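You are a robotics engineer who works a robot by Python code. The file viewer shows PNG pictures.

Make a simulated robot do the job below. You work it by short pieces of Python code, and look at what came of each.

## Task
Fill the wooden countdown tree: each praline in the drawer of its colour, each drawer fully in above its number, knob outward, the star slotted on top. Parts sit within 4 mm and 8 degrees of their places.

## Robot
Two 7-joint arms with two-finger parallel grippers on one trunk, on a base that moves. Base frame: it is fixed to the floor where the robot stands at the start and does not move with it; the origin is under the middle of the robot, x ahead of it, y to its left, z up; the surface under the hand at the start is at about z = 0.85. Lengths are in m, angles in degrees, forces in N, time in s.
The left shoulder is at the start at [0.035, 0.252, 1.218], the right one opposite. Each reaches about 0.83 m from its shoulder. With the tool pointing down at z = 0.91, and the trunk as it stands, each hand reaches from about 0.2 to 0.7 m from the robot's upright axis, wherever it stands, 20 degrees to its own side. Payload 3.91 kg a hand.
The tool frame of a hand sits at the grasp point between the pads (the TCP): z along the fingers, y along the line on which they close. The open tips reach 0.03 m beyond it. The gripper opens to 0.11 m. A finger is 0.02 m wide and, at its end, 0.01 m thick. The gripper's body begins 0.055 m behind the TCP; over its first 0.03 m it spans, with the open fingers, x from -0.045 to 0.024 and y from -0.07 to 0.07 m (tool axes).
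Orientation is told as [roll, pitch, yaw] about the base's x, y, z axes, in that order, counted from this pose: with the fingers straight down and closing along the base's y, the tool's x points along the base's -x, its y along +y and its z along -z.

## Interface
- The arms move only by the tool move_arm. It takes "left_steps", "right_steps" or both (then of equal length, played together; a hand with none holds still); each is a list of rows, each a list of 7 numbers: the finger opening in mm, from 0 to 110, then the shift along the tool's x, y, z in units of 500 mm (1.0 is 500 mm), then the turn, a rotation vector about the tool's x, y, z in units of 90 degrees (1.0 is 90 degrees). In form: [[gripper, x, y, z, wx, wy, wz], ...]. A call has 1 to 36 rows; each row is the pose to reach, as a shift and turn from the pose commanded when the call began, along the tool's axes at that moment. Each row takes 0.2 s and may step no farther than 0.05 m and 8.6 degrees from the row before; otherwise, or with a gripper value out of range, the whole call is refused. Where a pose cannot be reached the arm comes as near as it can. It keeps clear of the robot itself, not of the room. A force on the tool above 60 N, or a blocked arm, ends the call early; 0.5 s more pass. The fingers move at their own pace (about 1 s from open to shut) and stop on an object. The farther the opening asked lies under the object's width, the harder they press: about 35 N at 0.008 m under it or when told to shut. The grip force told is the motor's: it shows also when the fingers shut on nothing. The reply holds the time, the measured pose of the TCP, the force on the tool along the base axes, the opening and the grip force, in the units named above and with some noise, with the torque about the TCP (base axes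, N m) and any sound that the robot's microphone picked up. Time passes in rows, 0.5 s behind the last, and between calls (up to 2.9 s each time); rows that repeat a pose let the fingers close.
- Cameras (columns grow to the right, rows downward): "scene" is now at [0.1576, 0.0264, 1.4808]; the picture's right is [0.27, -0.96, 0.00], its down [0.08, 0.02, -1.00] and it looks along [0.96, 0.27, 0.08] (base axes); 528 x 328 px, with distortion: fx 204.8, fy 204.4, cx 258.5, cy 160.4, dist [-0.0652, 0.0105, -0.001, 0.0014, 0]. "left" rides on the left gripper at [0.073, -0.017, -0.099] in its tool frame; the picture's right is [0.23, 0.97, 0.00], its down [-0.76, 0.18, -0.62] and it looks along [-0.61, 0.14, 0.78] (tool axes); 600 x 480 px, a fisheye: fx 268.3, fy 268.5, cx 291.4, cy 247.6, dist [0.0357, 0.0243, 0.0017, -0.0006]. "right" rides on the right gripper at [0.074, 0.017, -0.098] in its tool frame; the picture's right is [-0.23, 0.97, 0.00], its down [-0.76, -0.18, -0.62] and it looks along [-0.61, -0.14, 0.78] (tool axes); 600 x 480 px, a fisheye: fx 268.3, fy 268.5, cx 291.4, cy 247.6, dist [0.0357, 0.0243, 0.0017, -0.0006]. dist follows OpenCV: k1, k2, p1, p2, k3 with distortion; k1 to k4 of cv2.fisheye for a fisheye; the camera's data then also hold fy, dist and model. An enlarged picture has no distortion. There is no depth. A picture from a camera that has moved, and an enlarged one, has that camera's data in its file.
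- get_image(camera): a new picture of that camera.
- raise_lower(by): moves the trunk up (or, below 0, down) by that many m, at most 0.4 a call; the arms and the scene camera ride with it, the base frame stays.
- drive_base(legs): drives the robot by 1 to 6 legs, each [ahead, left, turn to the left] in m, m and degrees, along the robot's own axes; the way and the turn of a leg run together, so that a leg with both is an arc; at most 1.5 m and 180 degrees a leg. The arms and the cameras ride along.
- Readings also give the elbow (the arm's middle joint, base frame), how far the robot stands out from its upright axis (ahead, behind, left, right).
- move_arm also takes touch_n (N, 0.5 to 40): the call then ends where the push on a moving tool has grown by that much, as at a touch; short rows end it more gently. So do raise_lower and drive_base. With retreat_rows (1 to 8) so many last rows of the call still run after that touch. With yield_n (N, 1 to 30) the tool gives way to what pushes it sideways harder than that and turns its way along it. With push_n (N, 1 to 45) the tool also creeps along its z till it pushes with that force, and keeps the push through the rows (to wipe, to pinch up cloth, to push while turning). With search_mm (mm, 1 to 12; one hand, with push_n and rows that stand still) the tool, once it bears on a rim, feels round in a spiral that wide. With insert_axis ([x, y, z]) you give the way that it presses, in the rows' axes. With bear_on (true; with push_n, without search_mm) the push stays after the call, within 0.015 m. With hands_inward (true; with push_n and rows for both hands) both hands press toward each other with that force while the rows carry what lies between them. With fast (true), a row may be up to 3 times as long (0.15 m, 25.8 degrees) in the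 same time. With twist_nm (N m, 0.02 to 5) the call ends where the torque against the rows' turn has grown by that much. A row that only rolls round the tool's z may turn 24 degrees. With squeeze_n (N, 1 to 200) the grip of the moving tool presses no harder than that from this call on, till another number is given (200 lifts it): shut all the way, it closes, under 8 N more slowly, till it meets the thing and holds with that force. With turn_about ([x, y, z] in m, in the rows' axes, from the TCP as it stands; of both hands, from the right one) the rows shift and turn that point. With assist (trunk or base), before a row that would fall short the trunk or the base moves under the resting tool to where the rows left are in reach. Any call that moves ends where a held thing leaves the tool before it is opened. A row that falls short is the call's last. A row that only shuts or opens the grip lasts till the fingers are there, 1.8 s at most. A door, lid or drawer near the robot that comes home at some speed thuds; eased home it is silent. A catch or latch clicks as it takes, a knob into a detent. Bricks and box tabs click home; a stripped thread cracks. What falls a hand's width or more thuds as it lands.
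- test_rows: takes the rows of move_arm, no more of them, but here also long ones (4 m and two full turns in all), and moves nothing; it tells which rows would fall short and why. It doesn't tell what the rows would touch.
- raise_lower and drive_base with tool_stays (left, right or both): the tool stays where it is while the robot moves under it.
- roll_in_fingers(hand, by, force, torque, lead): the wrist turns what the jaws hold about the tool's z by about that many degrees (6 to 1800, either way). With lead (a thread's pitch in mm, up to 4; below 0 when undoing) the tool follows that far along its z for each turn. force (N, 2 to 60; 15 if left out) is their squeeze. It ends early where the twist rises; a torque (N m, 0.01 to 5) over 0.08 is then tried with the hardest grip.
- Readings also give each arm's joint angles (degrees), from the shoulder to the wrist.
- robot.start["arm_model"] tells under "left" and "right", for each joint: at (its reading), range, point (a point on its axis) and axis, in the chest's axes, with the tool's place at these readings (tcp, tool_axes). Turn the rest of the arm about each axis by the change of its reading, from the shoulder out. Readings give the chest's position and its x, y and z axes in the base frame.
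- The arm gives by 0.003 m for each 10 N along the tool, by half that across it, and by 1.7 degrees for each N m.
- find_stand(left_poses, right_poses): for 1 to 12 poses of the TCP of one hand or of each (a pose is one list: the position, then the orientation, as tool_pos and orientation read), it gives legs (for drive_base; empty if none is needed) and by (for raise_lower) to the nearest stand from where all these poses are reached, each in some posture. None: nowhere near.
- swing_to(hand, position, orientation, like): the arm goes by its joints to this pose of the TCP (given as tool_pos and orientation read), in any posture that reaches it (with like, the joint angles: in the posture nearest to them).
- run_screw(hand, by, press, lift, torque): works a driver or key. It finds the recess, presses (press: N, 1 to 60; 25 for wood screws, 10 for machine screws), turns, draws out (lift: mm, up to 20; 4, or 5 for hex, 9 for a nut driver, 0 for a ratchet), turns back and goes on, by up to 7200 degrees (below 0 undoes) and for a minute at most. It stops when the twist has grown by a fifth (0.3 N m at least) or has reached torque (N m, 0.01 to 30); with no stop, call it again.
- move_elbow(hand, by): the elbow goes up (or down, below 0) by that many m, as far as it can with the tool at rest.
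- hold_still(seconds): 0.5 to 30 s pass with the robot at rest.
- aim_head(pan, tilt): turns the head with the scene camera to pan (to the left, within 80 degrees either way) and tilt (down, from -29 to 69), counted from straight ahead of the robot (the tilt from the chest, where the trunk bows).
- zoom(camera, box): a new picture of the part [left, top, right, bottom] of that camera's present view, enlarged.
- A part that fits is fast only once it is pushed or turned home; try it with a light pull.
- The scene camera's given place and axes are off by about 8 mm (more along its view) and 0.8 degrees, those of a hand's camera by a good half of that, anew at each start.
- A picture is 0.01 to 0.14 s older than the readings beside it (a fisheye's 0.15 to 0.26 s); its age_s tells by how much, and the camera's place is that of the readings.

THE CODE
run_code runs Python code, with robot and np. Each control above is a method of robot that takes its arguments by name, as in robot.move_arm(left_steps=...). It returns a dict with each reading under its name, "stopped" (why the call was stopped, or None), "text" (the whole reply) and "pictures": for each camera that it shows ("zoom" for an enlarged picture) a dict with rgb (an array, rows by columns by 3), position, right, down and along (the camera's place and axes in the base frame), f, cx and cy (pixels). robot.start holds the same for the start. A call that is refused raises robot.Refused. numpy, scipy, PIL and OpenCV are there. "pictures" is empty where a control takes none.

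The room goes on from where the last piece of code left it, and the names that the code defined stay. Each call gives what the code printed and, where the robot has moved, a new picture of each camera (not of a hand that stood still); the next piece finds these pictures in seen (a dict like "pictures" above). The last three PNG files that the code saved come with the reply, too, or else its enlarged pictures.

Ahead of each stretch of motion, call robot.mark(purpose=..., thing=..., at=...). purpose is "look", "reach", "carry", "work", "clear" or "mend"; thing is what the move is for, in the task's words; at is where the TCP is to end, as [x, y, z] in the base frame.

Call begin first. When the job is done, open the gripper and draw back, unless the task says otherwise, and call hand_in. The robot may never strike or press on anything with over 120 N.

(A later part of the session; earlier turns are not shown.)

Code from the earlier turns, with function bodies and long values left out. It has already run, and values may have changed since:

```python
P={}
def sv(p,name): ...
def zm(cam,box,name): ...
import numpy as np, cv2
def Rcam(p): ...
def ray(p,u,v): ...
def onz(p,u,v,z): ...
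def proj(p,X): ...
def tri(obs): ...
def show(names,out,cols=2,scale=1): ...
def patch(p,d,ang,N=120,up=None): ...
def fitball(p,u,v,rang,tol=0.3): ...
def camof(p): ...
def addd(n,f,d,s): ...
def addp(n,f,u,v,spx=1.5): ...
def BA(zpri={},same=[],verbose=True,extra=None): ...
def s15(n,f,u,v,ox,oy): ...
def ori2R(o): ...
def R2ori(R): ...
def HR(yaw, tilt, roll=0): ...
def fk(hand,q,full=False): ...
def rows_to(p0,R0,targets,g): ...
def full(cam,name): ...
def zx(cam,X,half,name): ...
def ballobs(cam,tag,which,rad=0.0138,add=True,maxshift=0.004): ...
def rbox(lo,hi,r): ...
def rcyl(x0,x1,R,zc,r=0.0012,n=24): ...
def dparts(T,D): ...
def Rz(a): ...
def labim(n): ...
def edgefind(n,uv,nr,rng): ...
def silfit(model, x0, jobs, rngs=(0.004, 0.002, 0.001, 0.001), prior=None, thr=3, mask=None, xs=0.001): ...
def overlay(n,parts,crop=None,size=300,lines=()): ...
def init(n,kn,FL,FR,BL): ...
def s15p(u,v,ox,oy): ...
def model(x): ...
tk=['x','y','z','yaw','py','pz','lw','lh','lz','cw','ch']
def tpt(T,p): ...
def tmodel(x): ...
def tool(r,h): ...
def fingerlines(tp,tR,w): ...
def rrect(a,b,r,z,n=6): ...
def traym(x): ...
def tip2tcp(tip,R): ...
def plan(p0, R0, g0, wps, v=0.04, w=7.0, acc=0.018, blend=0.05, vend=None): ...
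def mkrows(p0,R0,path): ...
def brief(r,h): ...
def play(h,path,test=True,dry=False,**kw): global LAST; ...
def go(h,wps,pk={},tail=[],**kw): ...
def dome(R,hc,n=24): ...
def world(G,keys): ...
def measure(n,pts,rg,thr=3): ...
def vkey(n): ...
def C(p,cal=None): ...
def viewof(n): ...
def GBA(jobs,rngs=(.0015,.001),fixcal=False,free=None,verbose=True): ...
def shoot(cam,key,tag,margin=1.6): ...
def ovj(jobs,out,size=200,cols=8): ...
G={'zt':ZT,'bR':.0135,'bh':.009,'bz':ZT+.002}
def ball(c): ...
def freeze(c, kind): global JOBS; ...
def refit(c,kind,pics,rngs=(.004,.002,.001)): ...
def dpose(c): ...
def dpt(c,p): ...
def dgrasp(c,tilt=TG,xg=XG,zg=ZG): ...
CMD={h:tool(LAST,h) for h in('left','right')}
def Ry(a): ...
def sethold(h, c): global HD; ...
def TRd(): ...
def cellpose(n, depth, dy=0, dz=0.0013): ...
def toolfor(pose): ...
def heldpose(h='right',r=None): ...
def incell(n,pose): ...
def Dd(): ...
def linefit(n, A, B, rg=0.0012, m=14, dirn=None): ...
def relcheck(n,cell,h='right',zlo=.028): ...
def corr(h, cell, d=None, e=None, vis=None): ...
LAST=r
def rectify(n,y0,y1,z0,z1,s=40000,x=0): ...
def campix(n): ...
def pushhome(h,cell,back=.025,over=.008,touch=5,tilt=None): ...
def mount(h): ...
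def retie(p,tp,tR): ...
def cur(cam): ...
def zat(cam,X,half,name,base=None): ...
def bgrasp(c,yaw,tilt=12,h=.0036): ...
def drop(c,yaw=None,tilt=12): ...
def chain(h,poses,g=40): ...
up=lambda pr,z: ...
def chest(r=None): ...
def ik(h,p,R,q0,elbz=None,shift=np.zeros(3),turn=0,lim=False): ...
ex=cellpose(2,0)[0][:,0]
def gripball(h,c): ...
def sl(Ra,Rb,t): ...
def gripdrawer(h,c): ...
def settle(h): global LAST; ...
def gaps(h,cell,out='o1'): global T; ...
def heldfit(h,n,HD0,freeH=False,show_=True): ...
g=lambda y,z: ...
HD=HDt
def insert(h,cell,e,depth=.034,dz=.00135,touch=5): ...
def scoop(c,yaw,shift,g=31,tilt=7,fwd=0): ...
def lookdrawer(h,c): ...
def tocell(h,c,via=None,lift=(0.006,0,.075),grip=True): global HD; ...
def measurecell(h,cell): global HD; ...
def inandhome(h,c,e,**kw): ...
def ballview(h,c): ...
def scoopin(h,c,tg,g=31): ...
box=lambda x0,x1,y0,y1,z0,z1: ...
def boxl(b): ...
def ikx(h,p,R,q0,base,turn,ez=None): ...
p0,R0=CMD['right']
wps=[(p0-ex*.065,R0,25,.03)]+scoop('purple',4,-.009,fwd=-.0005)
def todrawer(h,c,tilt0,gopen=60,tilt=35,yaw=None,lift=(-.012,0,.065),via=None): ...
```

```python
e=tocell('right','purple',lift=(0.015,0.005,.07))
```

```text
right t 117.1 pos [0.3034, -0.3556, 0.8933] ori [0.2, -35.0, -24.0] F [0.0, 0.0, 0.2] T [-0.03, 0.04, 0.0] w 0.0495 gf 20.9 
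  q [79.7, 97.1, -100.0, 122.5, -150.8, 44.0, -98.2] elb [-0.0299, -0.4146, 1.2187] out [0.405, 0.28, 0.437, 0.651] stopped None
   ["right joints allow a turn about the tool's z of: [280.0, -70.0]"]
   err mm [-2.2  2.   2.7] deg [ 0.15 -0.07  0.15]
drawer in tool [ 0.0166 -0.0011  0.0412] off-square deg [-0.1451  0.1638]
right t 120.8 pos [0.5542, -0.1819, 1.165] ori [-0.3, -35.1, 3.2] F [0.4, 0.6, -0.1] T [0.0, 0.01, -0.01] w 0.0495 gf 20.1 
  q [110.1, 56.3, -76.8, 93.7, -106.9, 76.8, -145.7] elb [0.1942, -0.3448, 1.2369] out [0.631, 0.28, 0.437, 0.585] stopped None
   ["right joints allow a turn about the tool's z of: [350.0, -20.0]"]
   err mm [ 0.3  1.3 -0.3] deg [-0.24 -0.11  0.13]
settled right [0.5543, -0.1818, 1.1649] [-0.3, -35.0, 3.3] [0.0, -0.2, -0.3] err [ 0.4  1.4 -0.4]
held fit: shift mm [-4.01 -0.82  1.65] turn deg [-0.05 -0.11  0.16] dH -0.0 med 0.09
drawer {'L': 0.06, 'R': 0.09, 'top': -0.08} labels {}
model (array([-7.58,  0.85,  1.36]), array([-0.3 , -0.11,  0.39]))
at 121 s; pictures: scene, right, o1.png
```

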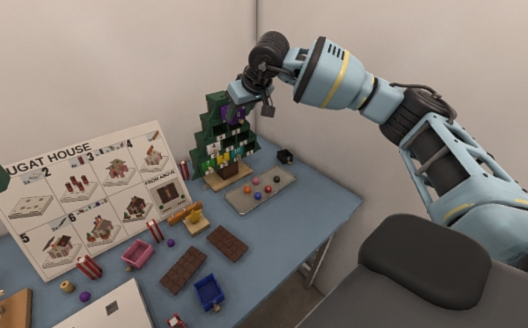

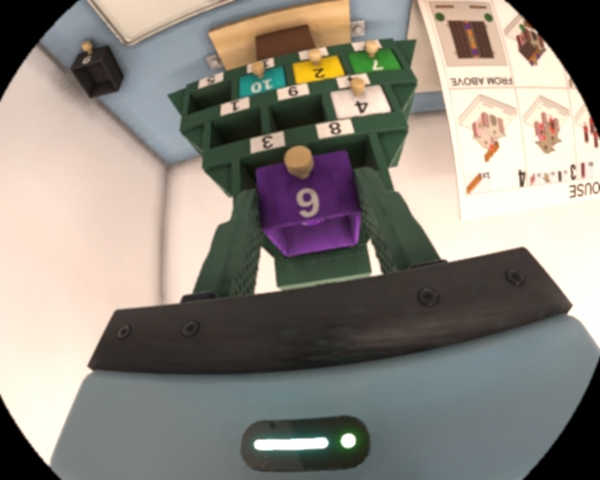

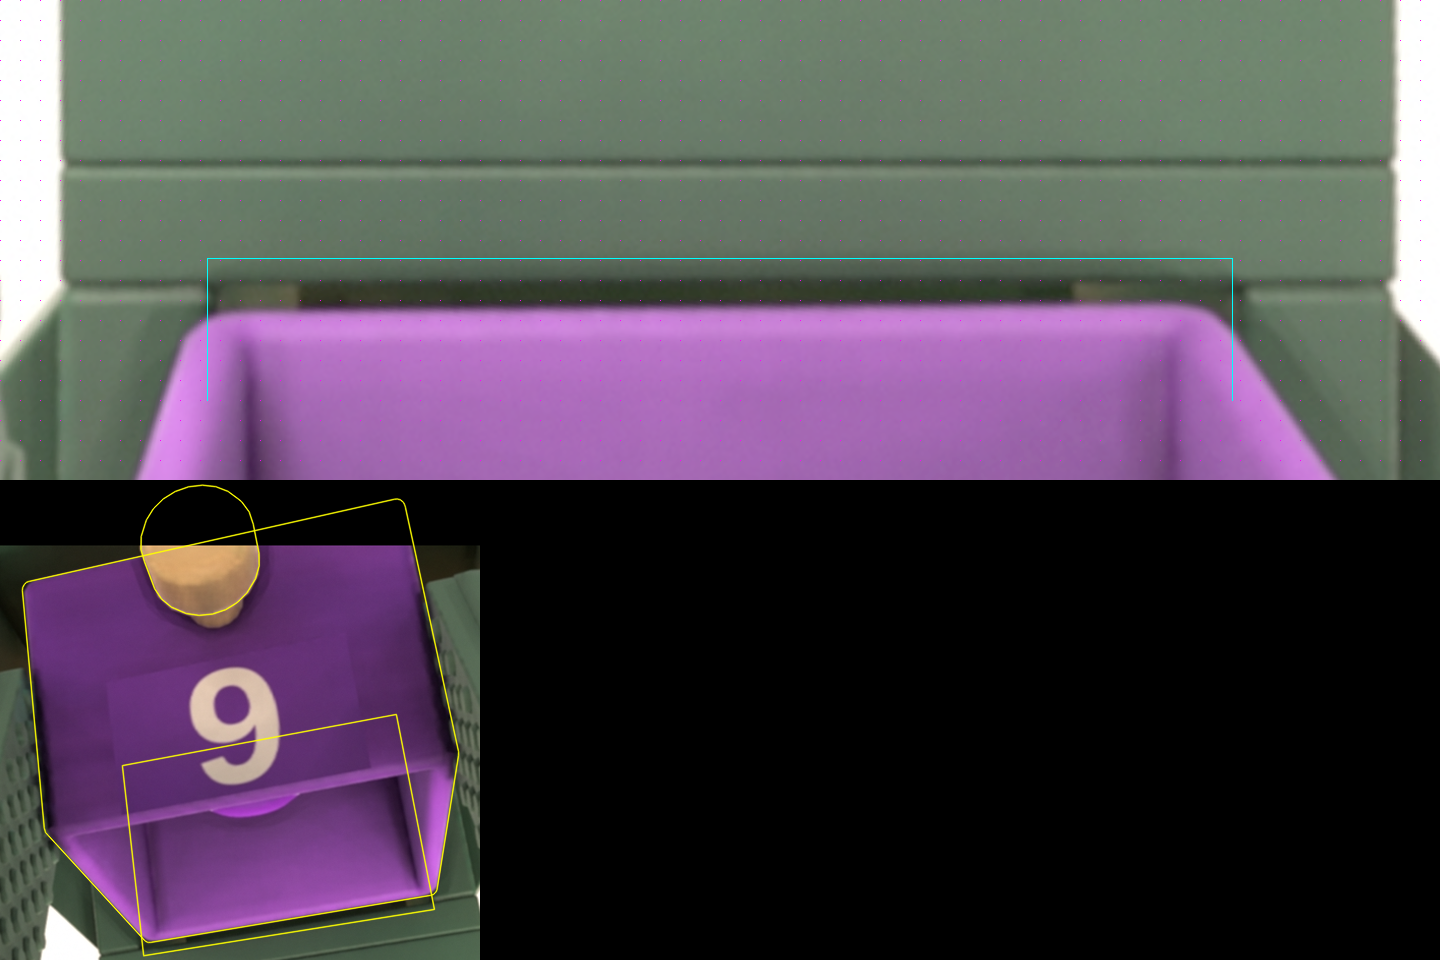

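```python
Rh,th=heldpose(); X=Rh@[.04,0,.02]+th
zx('scene',X,28,'a1'); zx('left',X,40,'a2')
W=dparts((Rh,th),Dd())+[tmodel([G['t'+k] for k in tk])[k] for k in('C6','L6')]
tp,tR=tool(LAST,'right'); L=fingerlines(tp,tR,.0495)[:2]
show([overlay(n,W,1.2,800,lines=L) for n in('a1','a2')],'o1')
```

```text
at 121 s; pictures: o1.png
```

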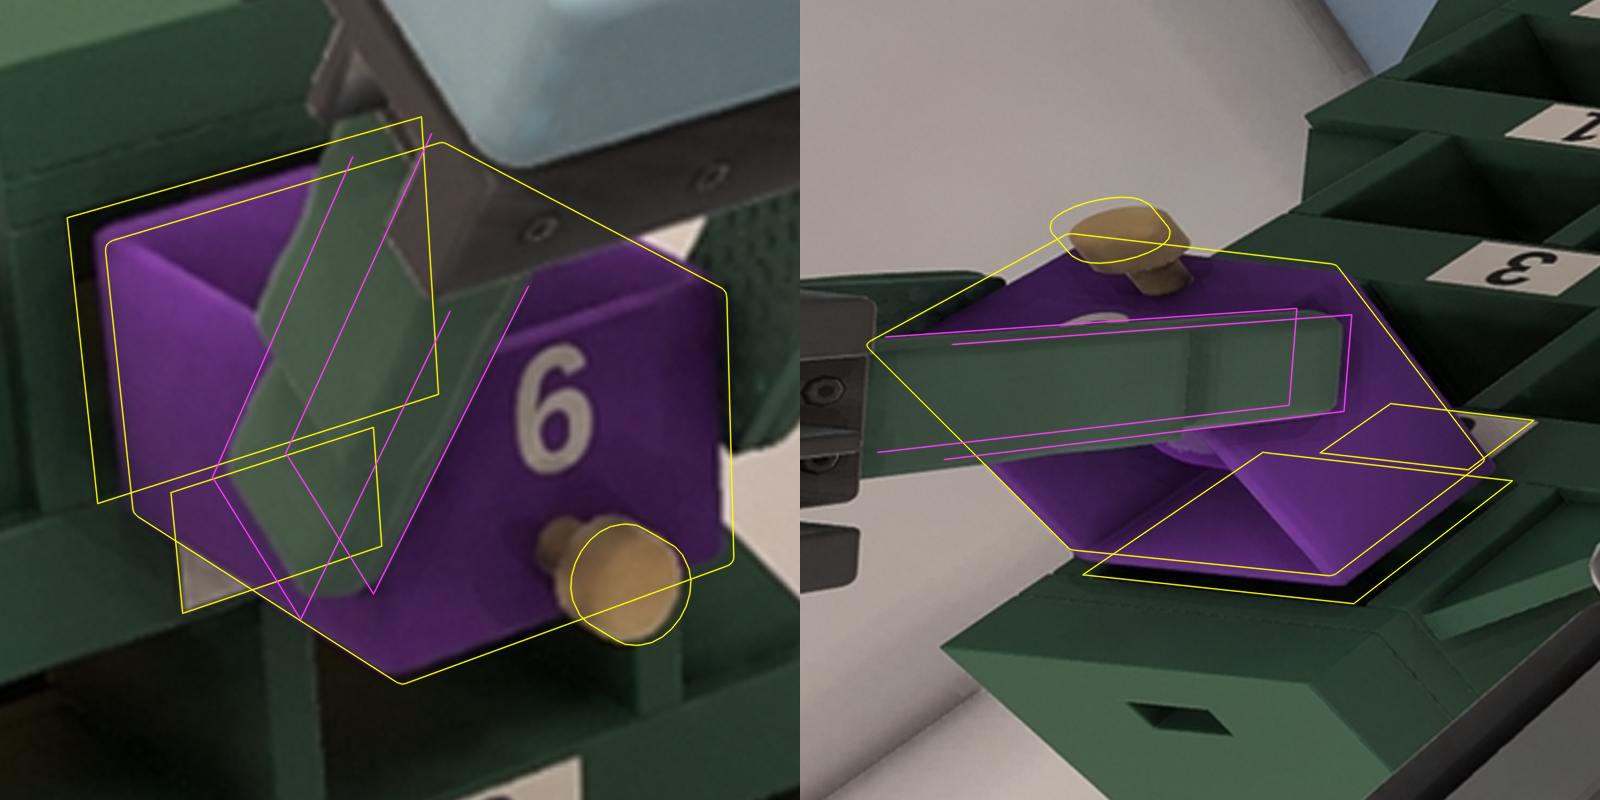

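```python
HD=(HD[0],HD[1]+HD[0]@[.0016,0,-.00046])
e={'ry':-.00045,'rz':-.00155}
r=inandhome('right','purple',e)
```

```text
seen dy,dz,yaw [0.45 1.55 0.  ]
total offset at rear [0.43 1.96 1.15] [-0.25 -0.01  0.23]
right t 124.0 pos [0.5942, -0.1805, 1.1641] ori [0.6, -35.0, 2.2] F [-2.2, 0.5, 0.9] T [-0.03, -0.01, -0.02] w 0.0495 gf 20.0 
  q [109.8, 50.2, -76.7, 82.6, -106.9, 75.0, -150.1] elb [0.2212, -0.3208, 1.2369] out [0.671, 0.28, 0.437, 0.561] stopped None
   ["right joints allow a turn about the tool's z of: [330.0, -20.0]"]
   err mm [ 0.2  1.8 -0.2] deg [ 0.2  -0.1   0.04]
(array([33.94,  0.01,  0.1 ]), array([ 0.44, -0.11, -0.19]))
right t 127.1 pos [0.5673, -0.1823, 1.1625] ori [0.5, -35.0, 2.2] F [-0.6, -0.3, -0.3] T [0.01, 0.03, -0.01] w 0.0253 gf 0.0 
  q [109.3, 54.4, -76.4, 90.0, -107.1, 75.9, -146.9] elb [0.2036, -0.3361, 1.2333] out [0.644, 0.28, 0.437, 0.578] stopped None
   ["right joints allow a turn about the tool's z of: [350.0, -20.0]"]
   err mm [-1.5  1.3  1.2] deg [ 0.12 -0.11 -0.02]
right t 129.4 pos [0.6019, -0.1812, 1.1619] ori [0.5, -34.9, 2.2] F [-0.3, 0.1, 1.5] T [-0.03, 0.01, -0.02] w 0.0253 gf 0.0 
  q [109.4, 49.0, -76.4, 80.5, -107.2, 74.7, -151.0] elb [0.2246, -0.3161, 1.2344] out [0.678, 0.28, 0.437, 0.556] stopped stopped in row 9 (right hand): the force on the tool changed by as much as was asked; the commanded pose now lies on the row's line, as far along as the tool got
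   ["right joints allow a turn about the tool's z of: [350.0, -20.0]", "stopped in row 9 (right hand): the force on the tool changed by as much as was asked; the commanded pose now lies on the row's line, as far along as the tool got"]
   err mm [-7.8  0.3  0.6] deg [ 0.11 -0.01 -0.02]
finger corner past the face by mm 1.640422048641151
at 129 s; pictures: scene, right
```

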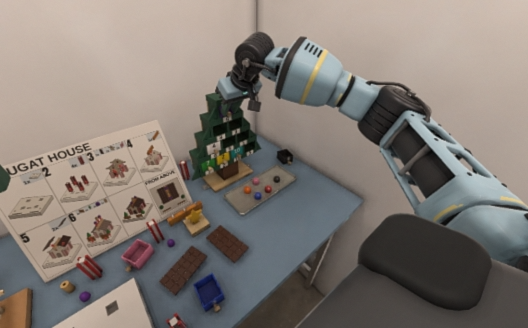

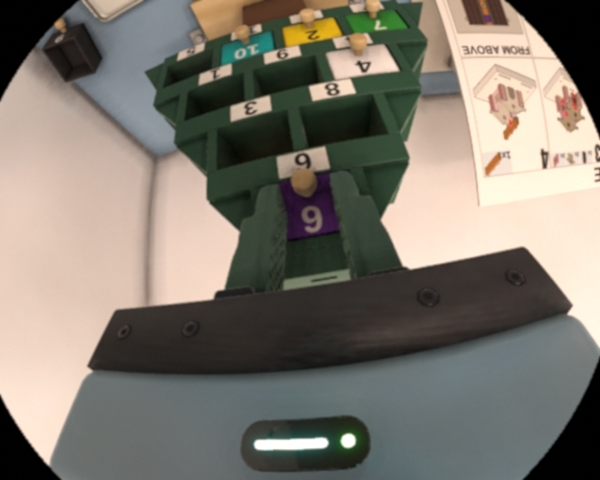

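```python
print('pillar',tri([(C('lbl'),460,112),(C('rbl'),492,85),(C('s1blue'),*s15p(916,121,792,0))]))
p0,R0=CMD['right']; tg,Rg=bgrasp('blue',0,12)
wps=[(p0-ex*.075,R0,25,.035),(tg+[-.01,0,.07],Rg,35,.04),(tg,Rg,35)]
print(chain('right',[w[:2] for w in wps]+[up(wps[-1][:2],.06),up(drop('blue'),.03),drop('blue'),dgrasp('blue'),(dgrasp('blue')[0]+[.02,0,.07],dgrasp('blue')[1]),toolfor(cellpose(3,-.06)),toolfor(cellpose(3,.04))]))
robot.mark(purpose="reach", thing="blue praline", at=list(tg))
r=go('right',wps,pk=dict(v=.04,acc=.014,vend=.002))
ballview('right','blue')
```

```text
pillar (array([0.277 , 0.1634, 0.9317]), [0.3, 0.1, 0.3])
every row is in reach
right t 132.2 pos [0.485, -0.202, 0.8858] ori [-0.4, -11.8, 0.2] F [0.4, -0.3, 0.5] T [0.0, -0.02, -0.02] w 0.0343 gf 0.0 
  q [87.3, 56.3, -86.9, 89.7, -108.4, 67.3, -143.6] elb [0.181, -0.3442, 1.148] out [0.567, 0.28, 0.436, 0.58] stopped None
   ["right joints allow a turn about the tool's z of: [320.0, -30.0]"]
   err mm [ 0.5  0.3 -0.9] deg [-0.39  0.2   0.12]
tip over floor [0.8487 0.084  2.6332]
at 132 s; pictures: scene, right, o1.png
```

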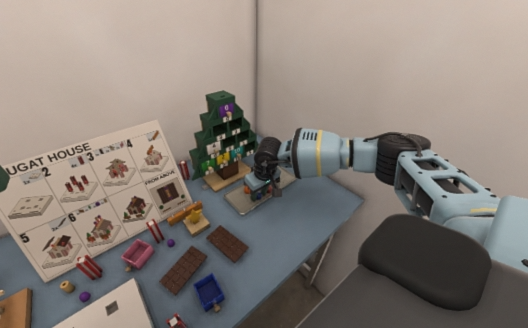

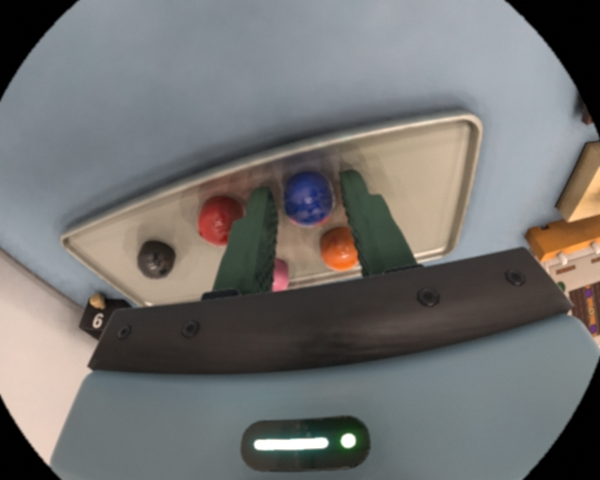

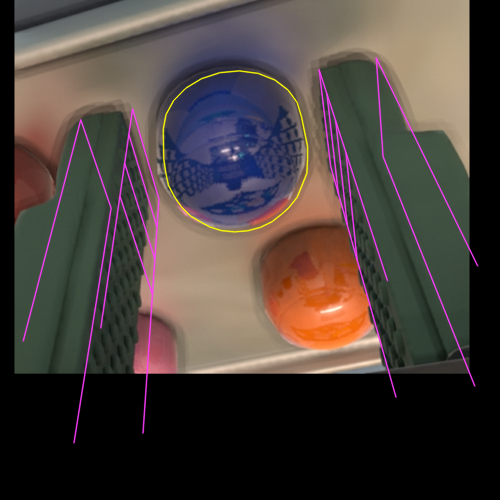

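```python
gripball('right','blue')
todrawer('right','blue',12,gopen=59,lift=(-.012,.012,.065))
```

```text
right t 133.2 pos [0.4849, -0.2006, 0.8873] ori [-0.4, -11.8, 0.2] F [0.1, 0.4, -0.5] T [0.0, 0.02, 0.0] w 0.0263 gf 8.7 
  q [87.4, 56.3, -86.9, 89.7, -108.3, 67.4, -143.6] elb [0.181, -0.3442, 1.148] out [0.567, 0.28, 0.437, 0.58] stopped None
   ["right joints allow a turn about the tool's z of: [320.0, -30.0]"]
   err mm [0.4 1.7 0.6] deg [-0.39  0.2   0.12]
right t 136.1 pos [0.3036, 0.0801, 0.9187] ori [-0.1, -11.9, -2.1] F [0.3, 0.1, 0.0] T [0.01, 0.03, -0.04] w 0.0263 gf 8.6 
  q [87.0, 30.5, -92.1, 126.5, -122.8, 92.2, -82.0] elb [0.2699, -0.2237, 1.1123] out [0.406, 0.28, 0.436, 0.455] stopped None
   ["right joints allow a turn about the tool's z of: [270.0, -120.0]"]
   err mm [-0.  -0.9 -0.3] deg [-0.09  0.1   0.18]
tip in drawer frame [29.3154 -0.9646 39.2938]
right t 138.3 pos [0.2711, 0.0825, 0.8885] ori [0.0, -35.2, -2.1] F [0.3, -0.2, 0.6] T [-0.01, 0.01, -0.01] w 0.0591 gf 0.0 
  q [86.3, 24.5, -111.9, 135.5, -155.8, 100.7, -62.4] elb [0.2753, -0.1962, 1.0964] out [0.406, 0.28, 0.437, 0.437] stopped None
   ["right joints allow a turn about the tool's z of: [250.0, -150.0]"]
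   err mm [-2.2  0.2 -2.1] deg [-0.01 -0.2   0.21]
at 138 s; pictures: scene, right, o1.png
```

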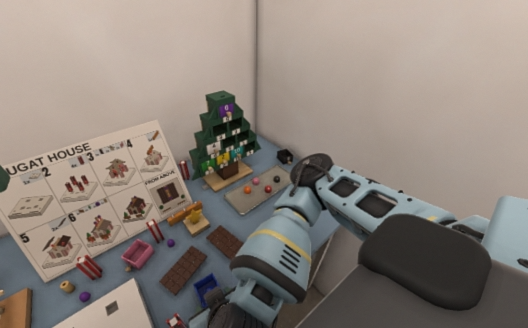

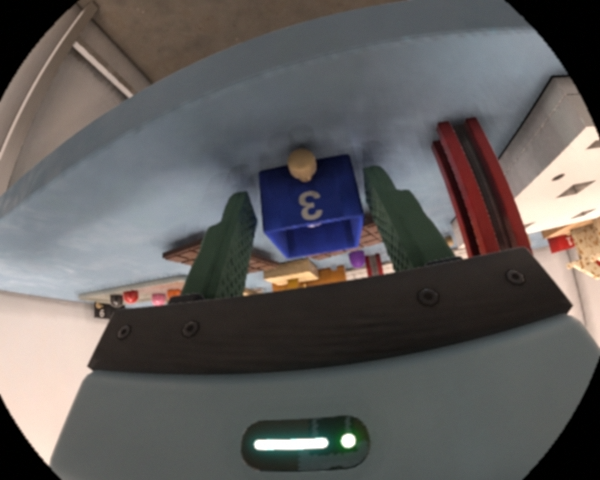

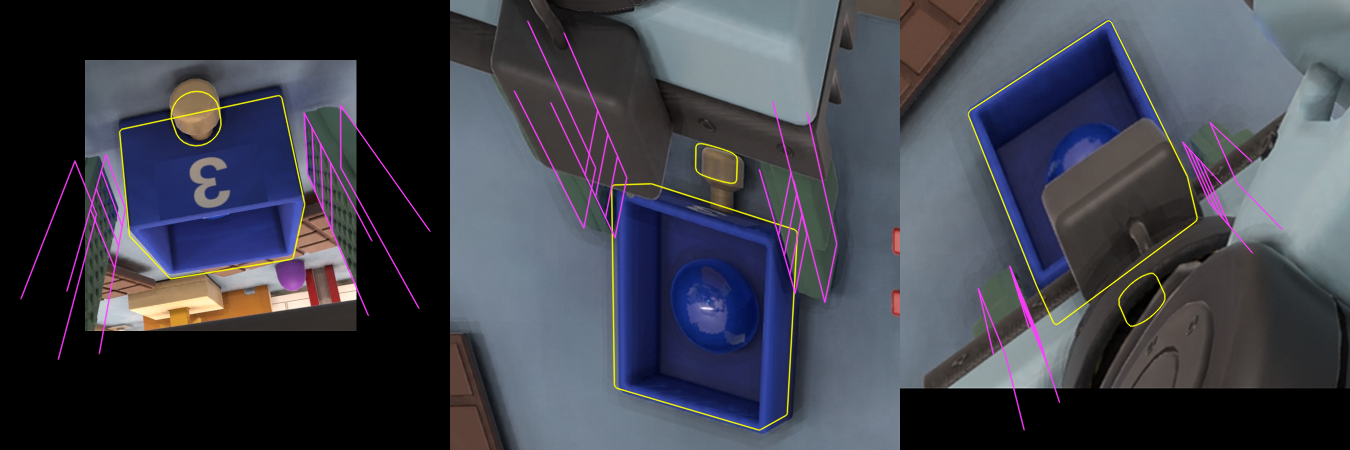

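```python
e=tocell('right','blue',lift=(0.015,-0.015,.085))
```

```text
right t 139.5 pos [0.2716, 0.082, 0.8885] ori [0.0, -35.1, -2.0] F [0.0, -0.2, 0.4] T [0.0, -0.01, 0.02] w 0.0493 gf 21.0 
  q [86.3, 24.6, -111.8, 135.5, -155.8, 100.5, -62.5] elb [0.2758, -0.1946, 1.0993] out [0.406, 0.28, 0.437, 0.438] stopped None
   ["right joints allow a turn about the tool's z of: [250.0, -150.0]"]
   err mm [-1.7 -0.3 -2.1] deg [-0.   -0.1   0.31]
drawer in tool [0.0148 0.0003 0.0366] off-square deg [-0.3052  0.    ]
right t 143.2 pos [0.5572, -0.212, 1.1023] ori [-0.1, -35.0, 3.1] F [0.0, 1.1, 0.5] T [0.0, 0.01, -0.01] w 0.0491 gf 20.5 
  q [117.5, 60.3, -98.1, 93.4, -103.6, 61.1, -145.6] elb [0.1697, -0.3595, 1.2489] out [0.633, 0.28, 0.437, 0.596] stopped None
   ["right joints allow a turn about the tool's z of: [320.0, -20.0]"]
   err mm [ 0.6  0.8 -1. ] deg [-0.09  0.1   0.15]
settled right [0.5571, -0.2122, 1.1024] [-0.1, -35.0, 3.1] [0.4, -0.2, -1.1] err [ 0.5  0.6 -0.9]
held fit: shift mm [-2.19 -0.8  -0.54] turn deg [-0.01 -0.08  0.23] dH -0.0 med 0.1
drawer {'L': 0.12, 'R': 0.08, 'top': -0.01} labels {'ly': -0.15, 'lz': nan}
model (array([-5.71,  0.12, -1.48]), array([-0.09,  0.02,  0.37]))
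at 144 s; pictures: scene, right, o1.png
```

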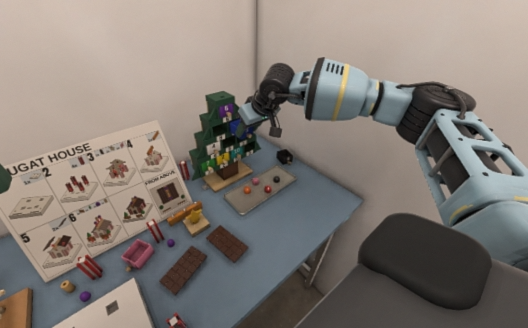

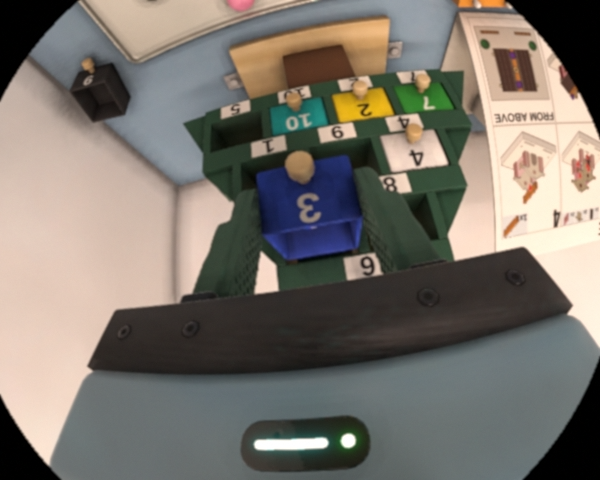

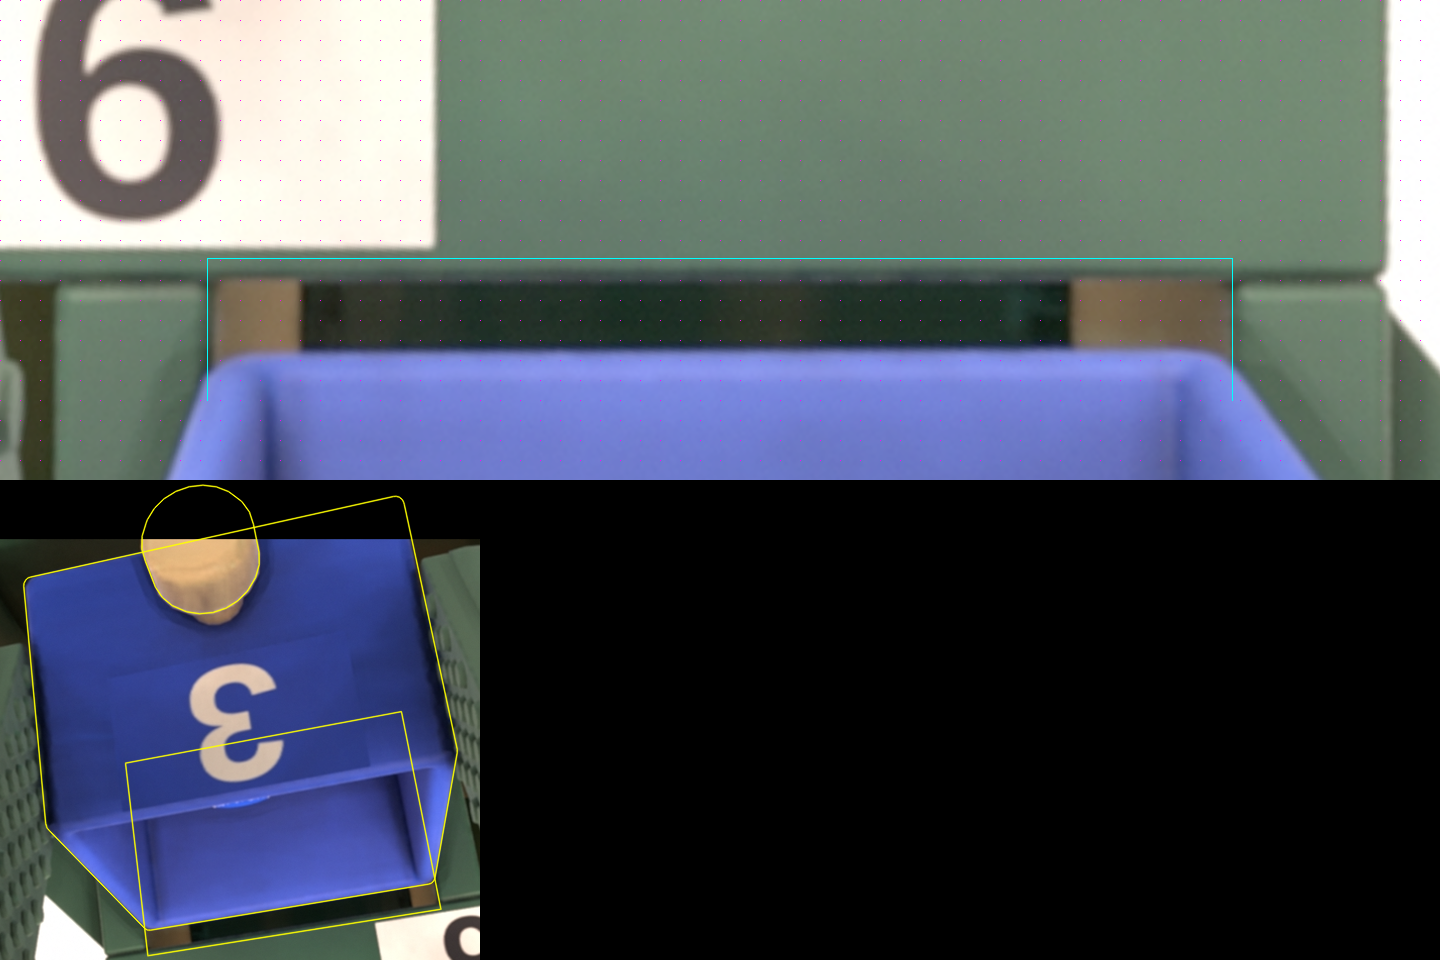

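```python
HD=(HD[0],HD[1]+HD[0]@[.0007,0,-.0002]); e['lz']=-.0013
r=inandhome('right','blue',e)
```

```text
seen dy,dz,yaw [0.15 1.3  0.  ]
total offset at rear [0.48 0.85 0.28] [-0.09  0.1   0.15]
right t 146.4 pos [0.5954, -0.2109, 1.106] ori [-0.1, -34.9, 3.1] F [-0.4, -0.5, -1.0] T [0.03, 0.04, -0.02] w 0.0491 gf 20.3 
  q [118.3, 53.9, -99.6, 82.8, -99.9, 59.3, -150.2] elb [0.2007, -0.3352, 1.2552] out [0.673, 0.28, 0.436, 0.573] stopped None
   ["right joints allow a turn about the tool's z of: [320.0, -20.0]"]
   err mm [-0.1 -0.1  1. ] deg [-0.18  0.21  0.52]
(array([33.24, -0.51,  1.81]), array([-0.09,  0.12,  0.37]))
right t 149.3 pos [0.5715, -0.2118, 1.1033] ori [-0.1, -35.0, 2.9] F [-0.1, -0.2, 0.2] T [0.02, -0.03, -0.01] w 0.0249 gf 0.0 
  q [118.7, 58.1, -99.7, 89.9, -102.2, 60.1, -146.7] elb [0.1848, -0.3475, 1.2507] out [0.647, 0.28, 0.436, 0.589] stopped None
   ["right joints allow a turn about the tool's z of: [320.0, -20.0]"]
   err mm [1.2 0.2 1.3] deg [-0.18  0.11  0.32]
right t 151.7 pos [0.6035, -0.2081, 1.1014] ori [-0.1, -35.0, 2.9] F [0.9, -0.4, -0.3] T [-0.02, 0.0, -0.02] w 0.0249 gf 0.2 
  q [117.1, 52.7, -98.6, 80.8, -100.2, 59.1, -150.8] elb [0.2082, -0.3297, 1.2505] out [0.679, 0.28, 0.437, 0.567] stopped stopped in row 9 (right hand): the force on the tool changed by as much as was asked; the commanded pose now lies on the row's line, as far along as the tool got
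   ["right joints allow a turn about the tool's z of: [320.0, -20.0]", "stopped in row 9 (right hand): the force on the tool changed by as much as was asked; the commanded pose now lies on the row's line, as far along as the tool got"]
   err mm [-5.   2.  -0.6] deg [-0.18  0.11  0.32]
finger corner past the face by mm 1.9112238059818036
at 152 s; pictures: scene, right
```

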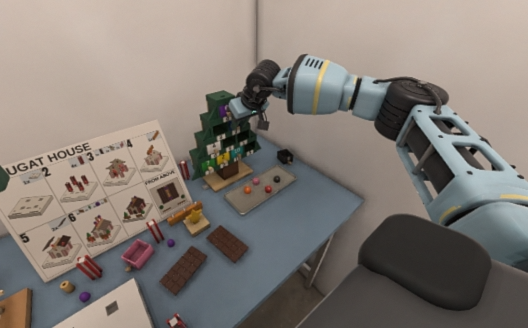

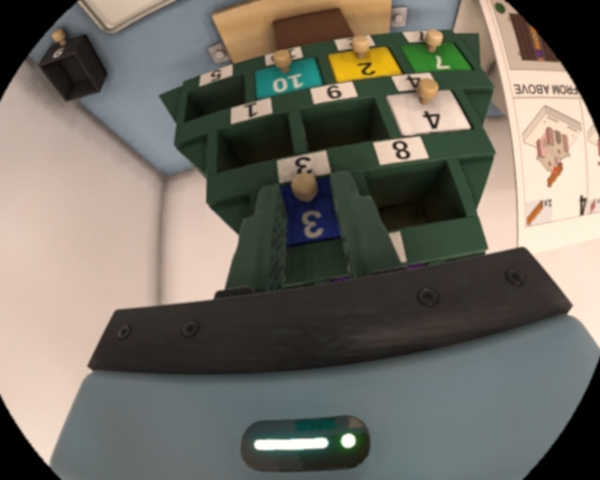

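```python
b=cur('left'); 
tiles=[]
for X,hf in (([.40,-.05,.85],75),([.45,.2,.85],75),([.62,.5,.88],60)):
    tiles.append(zx('left',X,hf,'m%d'%len(tiles)))
xs=np.arange(.72,.2,-.0008); ys=np.arange(.7,-.5,-.0008); Y,X=np.meshgrid(ys,xs); pts=np.stack([X.ravel(),Y.ravel(),np.full(X.size,.852)],1)
q=C(b); uv=proj(q,pts).reshape(*X.shape,2).astype(np.float32); im=cv2.remap(b['rgb'],uv[...,0],uv[...,1],cv2.INTER_CUBIC)
for t in tiles:
    uv=proj(C(t),pts).reshape(*X.shape,2).astype(np.float32); ok=(uv>1).all(2)&(uv<598).all(2); im[ok]=cv2.remap(t['rgb'],uv[...,0],uv[...,1],cv2.INTER_CUBIC)[ok]
for x in np.arange(.2,.72,.1): r_=int((.72-x)/.0008); cv2.line(im,(0,r_),(1500,r_),(255,255,0),1); cv2.putText(im,'%.1f'%x,(2,r_-2),0,.5,(255,255,0))
for y in np.arange(-.5,.71,.1): c_=int((.7-y)/.0008); cv2.line(im,(c_,0),(c_,650),(255,255,0),1); cv2.putText(im,'%.1f'%y,(c_+2,14),0,.5,(255,255,0))
show([im],'o1')
show(['m2',cv2.resize(P['s1red']['rgb'],None,fx=1.5,fy=1.5),P['z15']['rgb']],'o2',cols=2)
```

```text
at 152 s; pictures: o1.png, o2.png
```

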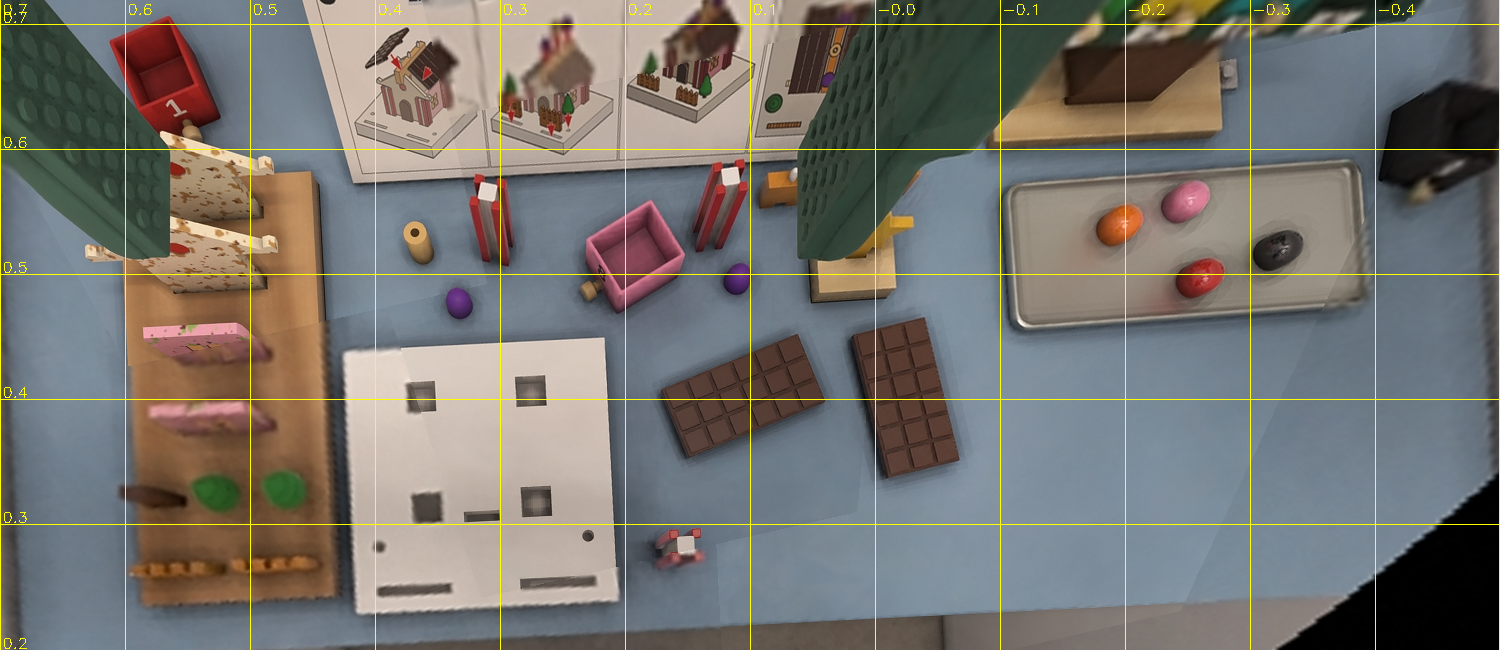

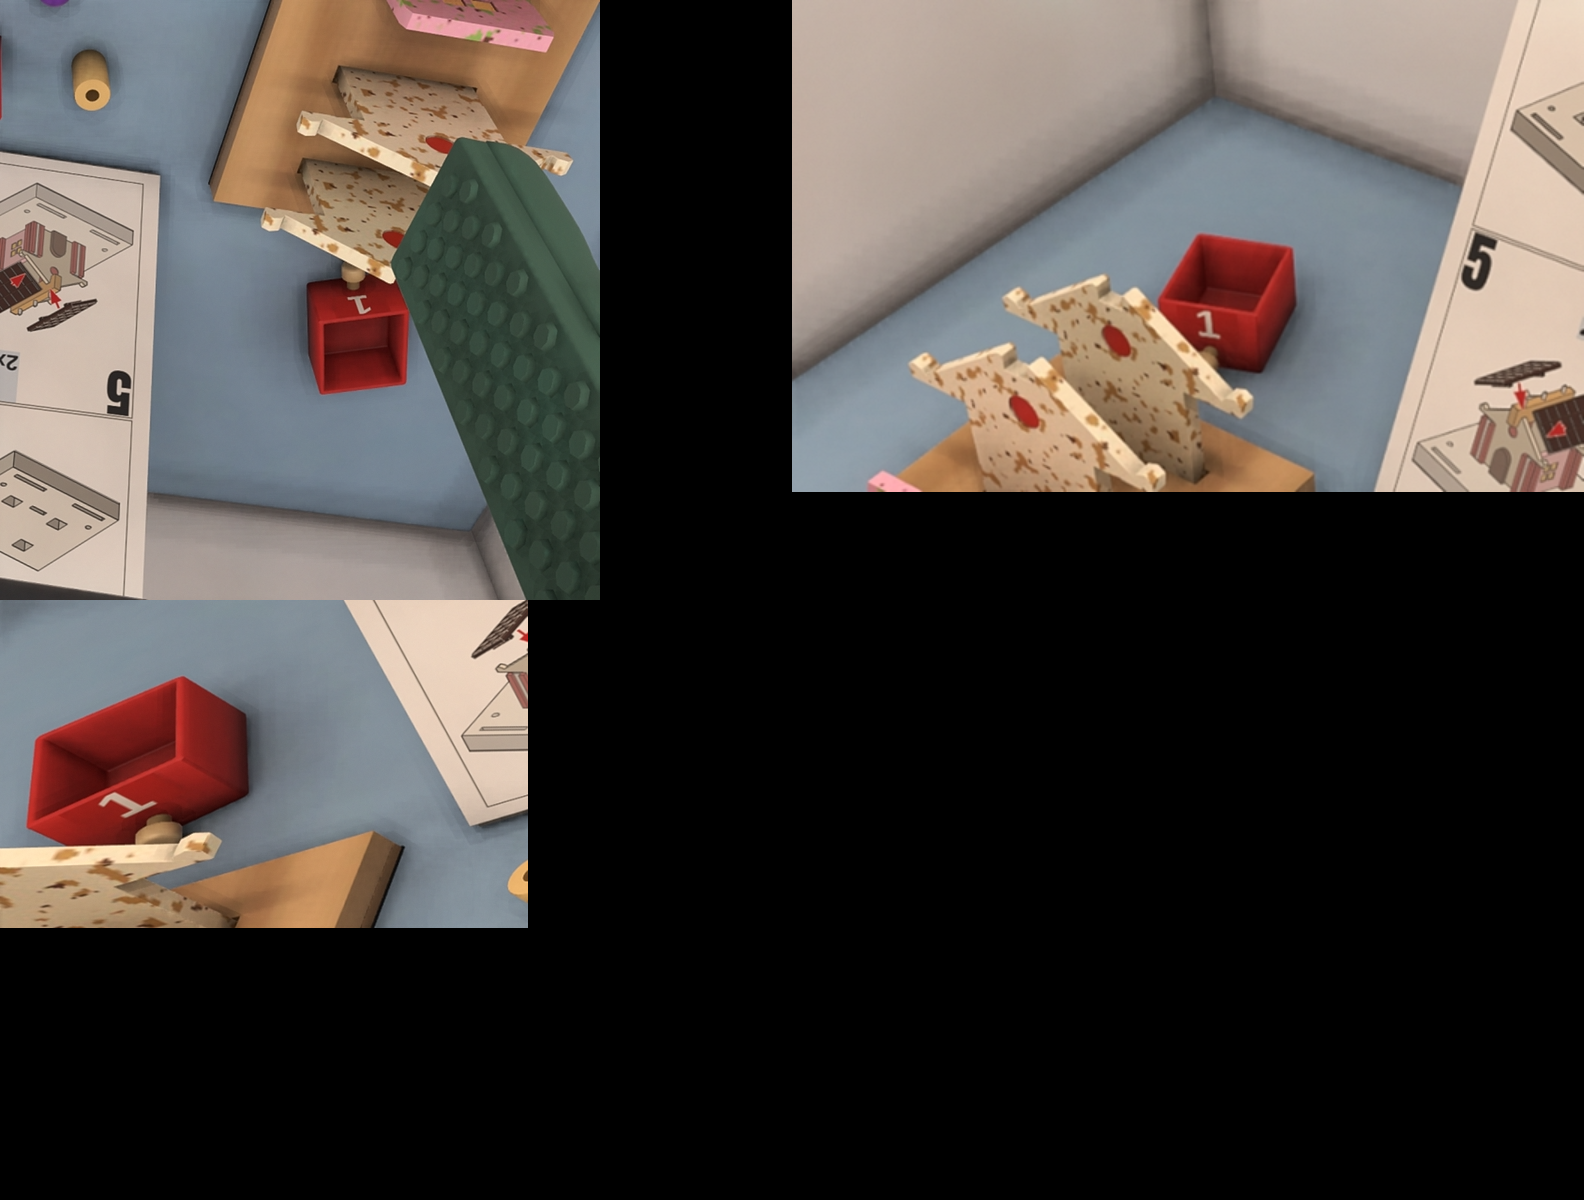

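```python
print('eave',tri([(C('m2'),268,217),(C('s1red'),*s15p(1242,403,792,0)),(C('z15'),202,246)]))
print('peak',tri([(C('m2'),388,272),(C('s1red'),*s15p(1137,296,792,0))]))
print('poster top left',tri([(C('s0'),8,126),(C('s1'),270,90),(C(seen['scene']|{'cam':'scene'}),0,0)][:2]),'top right',tri([(C('s0'),178,94),(C('s1'),405,126)]))
base=(.04,.16)
qr=[90,60,-90,90,-110,60,-140]; ql=[100,50,-100,60,-80,65,-140]
def rep(h,name,pr,q0,ez=1.17,base=base,turn=0):
    q,pts,e=ikx(h,pr[0],pr[1],q0,base,turn,ez); print(f'{h[0]} {name:12s}',q.round(0),'elb',pts[3].round(2),'err',round(e,2))
for nm,pr in (('blackg37',dgrasp('black',37)),('blackdrop',drop('black')),('blackdrop-25',drop('black',-25)),('bblack',bgrasp('black',-8)),('c9',toolfor(cellpose(9,-.06))),('c8',toolfor(cellpose(8,-.06))),('pinkdrop',drop('pink')),('pinkg',dgrasp('pink',35)),('bpink',bgrasp('pink',0))): rep('right',nm,pr,qr)
R=HR(23.2,0); pr=(tip2tcp(dpt('red',[.03,0,.018]),R),R)
for ez in (1.17,1.25,1.32): rep('left','red',pr,ql,ez); rep('left','red up',up(pr,.14),ql,ez+.05)
for x,y,a in ((.385,-.11,0),(.385,-.12,-15),(.38,-.14,0),(.30,.05,-20),(.30,0.0,-30),(.50,-.055,0),(.33,-.12,-30)):
    G['dxtmp'],G['dytmp'],G['datmp']=x,y,a/1000; print(x,y,a)
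    R=HR(a,0); rep('left','set',(tip2tcp(dpt('tmp',[.03,0,.018]),R),R),[100,20,-90,60,-90,80,-100]); rep('right','grasp',dgrasp('tmp',37),qr)
```

```text
eave (array([0.5442, 0.456 , 0.9218]), [1.1, 0.7, 0.4])
peak (array([0.5418, 0.5091, 0.9538]), [1.6, 1.6])
poster top left (array([0.7296, 0.4256, 1.1126]), [1.9, 1.9]) top right (array([0.7671, 0.0043, 1.1078]), [0.4, 0.4])
r blackg37     [  79.   77.  -87.   84. -116.   32. -146.] elb [ 0.17 -0.41  1.17] err 0.0
r blackdrop    [  96.   62.  -95.   59.  -91.   63. -169.] elb [ 0.26 -0.38  1.18] err 0.63
r blackdrop-25 [  92.   61.  -87.   58.  -96.   67. -156.] elb [ 0.26 -0.37  1.17] err 0.0
r bblack       [  84.   73.  -87.   97. -107.   63. -144.] elb [ 0.19 -0.4   1.17] err 0.0
r c9           [  73.   75.  -55.  129. -122.   74. -129.] elb [ 0.18 -0.41  1.17] err 0.0
r c8           [  80.   69.  -51.  131. -116.   86. -127.] elb [ 0.21 -0.4   1.17] err 0.0
r pinkdrop     [ 100.   -1. -101.   79. -103.   87.  -39.] elb [ 0.41 -0.06  1.17] err 0.0
r pinkg        [ 101.  -19. -116.   67. -106.   95.  -32.] elb [0.38 0.04 1.17] err 0.0
r bpink        [  93.   63.  -96.   95. -106.   63. -143.] elb [ 0.25 -0.38  1.17] err 0.0
l red          [  98.   40.  -99.   53.  -87.   74. -143.] elb [0.35 0.6  1.17] err 0.0
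l red up       [ 107.   43.  -89.   59.  -90.   92. -140.] elb [0.34 0.61 1.22] err 0.0
l red          [ 115.   31. -144.   53.  -49.   58. -150.] elb [0.37 0.56 1.23] err 0.0
l red up       [ 128.   37. -135.   59.  -58.   74. -146.] elb [0.35 0.59 1.3 ] err 0.0
l red          [ 115.   31. -144.   53.  -49.   58. -150.] elb [0.37 0.56 1.24] err 0.03
l red up       [ 132.   34. -144.   60.  -50.   70. -148.] elb [0.35 0.58 1.31] err 0.01
0.385 -0.11 0
l set          [  85.  -20.  -90.   66. -112.   78.  -93.] elb [0.36 0.27 1.11] err 5.26
r grasp        [  53.   69.  -74.  141. -161.   73. -101.] elb [ 0.17 -0.4   1.1 ] err 2.03
0.385 -0.12 -15
l set          [  85.  -20.  -90.   67. -113.   76. -108.] elb [0.36 0.27 1.1 ] err 6.54
r grasp        [ 113.   48. -144.  141. -161.   79.  -50.] elb [ 0.31 -0.33  1.22] err 1.36
0.38 -0.14 0
l set          [  85.  -20.  -90.   68. -114.   75.  -92.] elb [0.36 0.27 1.1 ] err 7.4
r grasp        [   7.   63.  -25.  141. -161.   70. -121.] elb [ 0.08 -0.39  1.05] err 1.74
0.3 0.05 -20
l set          [ 100.   -9. -107.   98.  -99.   75.  -90.] elb [0.4  0.33 1.17] err 0.0
r grasp        [ 102.    1. -131.  140. -134.  105.  -12.] elb [ 0.41 -0.08  1.17] err 0.0
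0.3 0.0 -30
l set          [ 100.  -18. -107.   87.  -96.   75. -103.] elb [0.38 0.28 1.17] err 0.0
r grasp        [ 102.    7. -134.  141. -132.  105.   -5.] elb [ 0.41 -0.11  1.17] err 0.72
0.5 -0.055 0
l set          [  91.  -20.  -90.   48. -106.   76. -111.] elb [0.37 0.27 1.13] err 3.92
r grasp        [  99.   49. -116.  125. -154.   68.  -82.] elb [ 0.31 -0.33  1.17] err 0.0
0.33 -0.12 -30
l set          [  81.  -20.  -90.   75. -117.   79. -116.] elb [0.35 0.27 1.09] err 6.75
r grasp        [ 102.   38. -139.  141. -152.   99.  -30.] elb [ 0.35 -0.29  1.17] err 3.6
at 152 s; pictures: none, as the robot has not moved
```

```python
b=cur('right'); q=C(b); tp,tR=tool(LAST,'right')
for uv in ((113,305),(527,250),(90,366),(572,305),(52,462),(600,345)):
    o,d=ray(q,*uv); o=tR.T@(o-tp); d=tR.T@d
    print(uv,'z=-.055:',(o+d*(-.055-o[2])/d[2]).round(4),'x=.022:',(o+d*(.022-o[0])/d[0]).round(4))
zx('right',[.62,-.49,.85],50,'a1'); zx('scene',[.62,-.49,.85],28,'a2')
ln=[np.array([[x,-.515+.049*(x-.2)+dy,.85] for x in(.5,.75)]) for dy in(0,.01)]
show([overlay(n,[],lines=ln) for n in('a1','a2')],'o1')
```

```text
(113, 305) z=-.055: [ 0.024  -0.0578 -0.055 ] x=.022: [ 0.022  -0.0609 -0.053 ]
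(527, 250) z=-.055: [ 0.0203  0.0577 -0.055 ] x=.022: [ 0.022   0.0559 -0.0565]
(90, 366) z=-.055: [-0.0169 -0.1129 -0.055 ] x=.022: [ 0.022  -0.0573 -0.0744]
(572, 305) z=-.055: [-0.0169  0.0983 -0.055 ] x=.022: [ 0.022   0.0559 -0.0744]
(52, 462) z=-.055: [ 0.7688  0.9985 -0.055 ] x=.022: [ 0.022  -0.0565 -0.0996]
(600, 345) z=-.055: [-0.0848  0.1717 -0.055 ] x=.022: [ 0.022   0.0557 -0.0845]
at 152 s; pictures: o1.png
```

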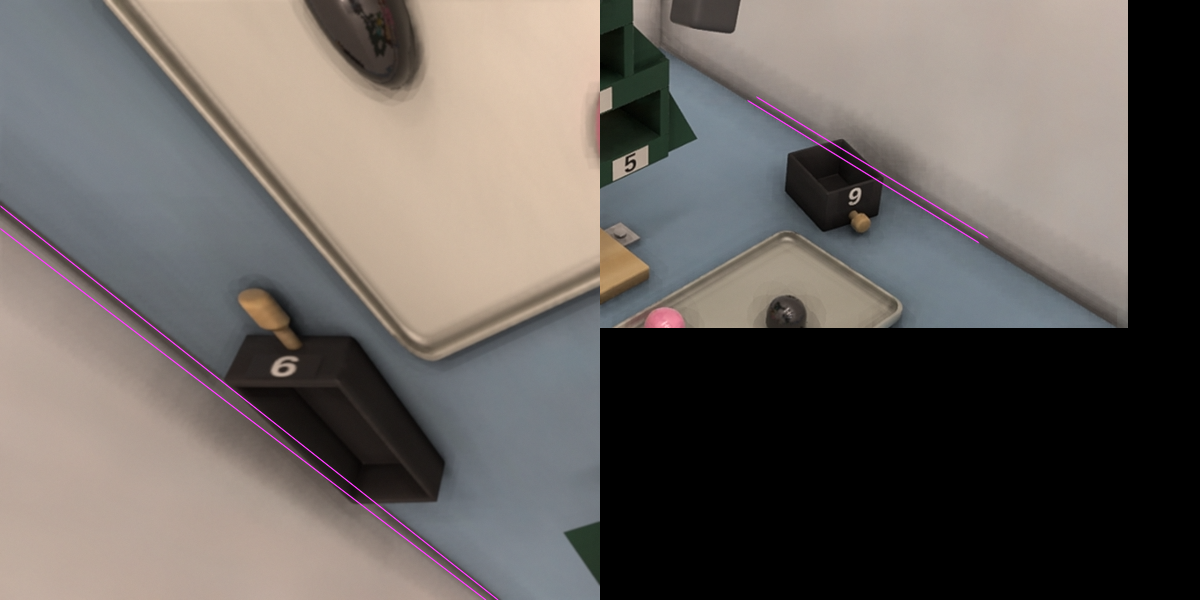

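```python
p0,R0=CMD['right']; tgb,Rb=bgrasp('black',-12,19,h=.0046); tgb=tgb+Rz(-12)@[.0015,0,0]
step=np.array([.092,-.011,0]); pre=tgb+[-.012,0,.075]-step
robot.mark(purpose="reach", thing="black praline", at=list(tgb))
r=go('right',[(p0-ex*.08,R0,25,.04),(pre,Rb,35)],pk=dict(v=.04,acc=.016))
r=robot.drive_base(legs=[[.092,-.011,0]]); LAST=r; brief(r,'right'); brief(r,'left'); print(r['robot x, y, heading'],r['chest position'])
STAND=2; CMD={h:tool(LAST,h) for h in('left','right')}
```

```text
right t 154.2 pos [0.4016, -0.3008, 0.9607] ori [0.1, -19.1, -11.9] F [0.3, 0.1, 0.1] T [0.01, 0.0, 0.04] w 0.0343 gf 0.0 
  q [107.2, 81.2, -103.5, 109.9, -108.5, 63.6, -134.3] elb [0.0643, -0.4076, 1.2102] out [0.479, 0.28, 0.437, 0.643] stopped None
   ["right joints allow a turn about the tool's z of: [300.0, -40.0]"]
   err mm [-2.  -0.  -1.1] deg [ 0.07 -0.12  0.13]
right t 155.9 pos [0.4918, -0.3114, 0.9615] ori [0.1, -19.2, -11.9] F [0.2, -0.2, 0.3] T [0.0, -0.03, -0.01] w 0.0343 gf 0.0 
  q [107.2, 81.1, -103.5, 109.9, -108.5, 63.6, -134.3] elb [0.1561, -0.4195, 1.2111] out [0.478, 0.28, 0.437, 0.643] stopped None
left t 155.9 pos [0.3928, 0.2519, 1.3213] ori [0.0, 0.0, 0.0] F [-1.0, -0.2, 0.0] T [0.0, -0.01, 0.0] w 0.1098 gf 0.1 
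  q [134.5, 24.8, -70.3, 99.2, -57.3, 114.1, -93.9] elb [0.3531, 0.5223, 1.3677] out [0.478, 0.28, 0.437, 0.643] stopped None
[0.0392, 0.1572, -0.2] [0.0559, 0.1575, 1.223]
at 156 s; pictures: scene, right, left
```

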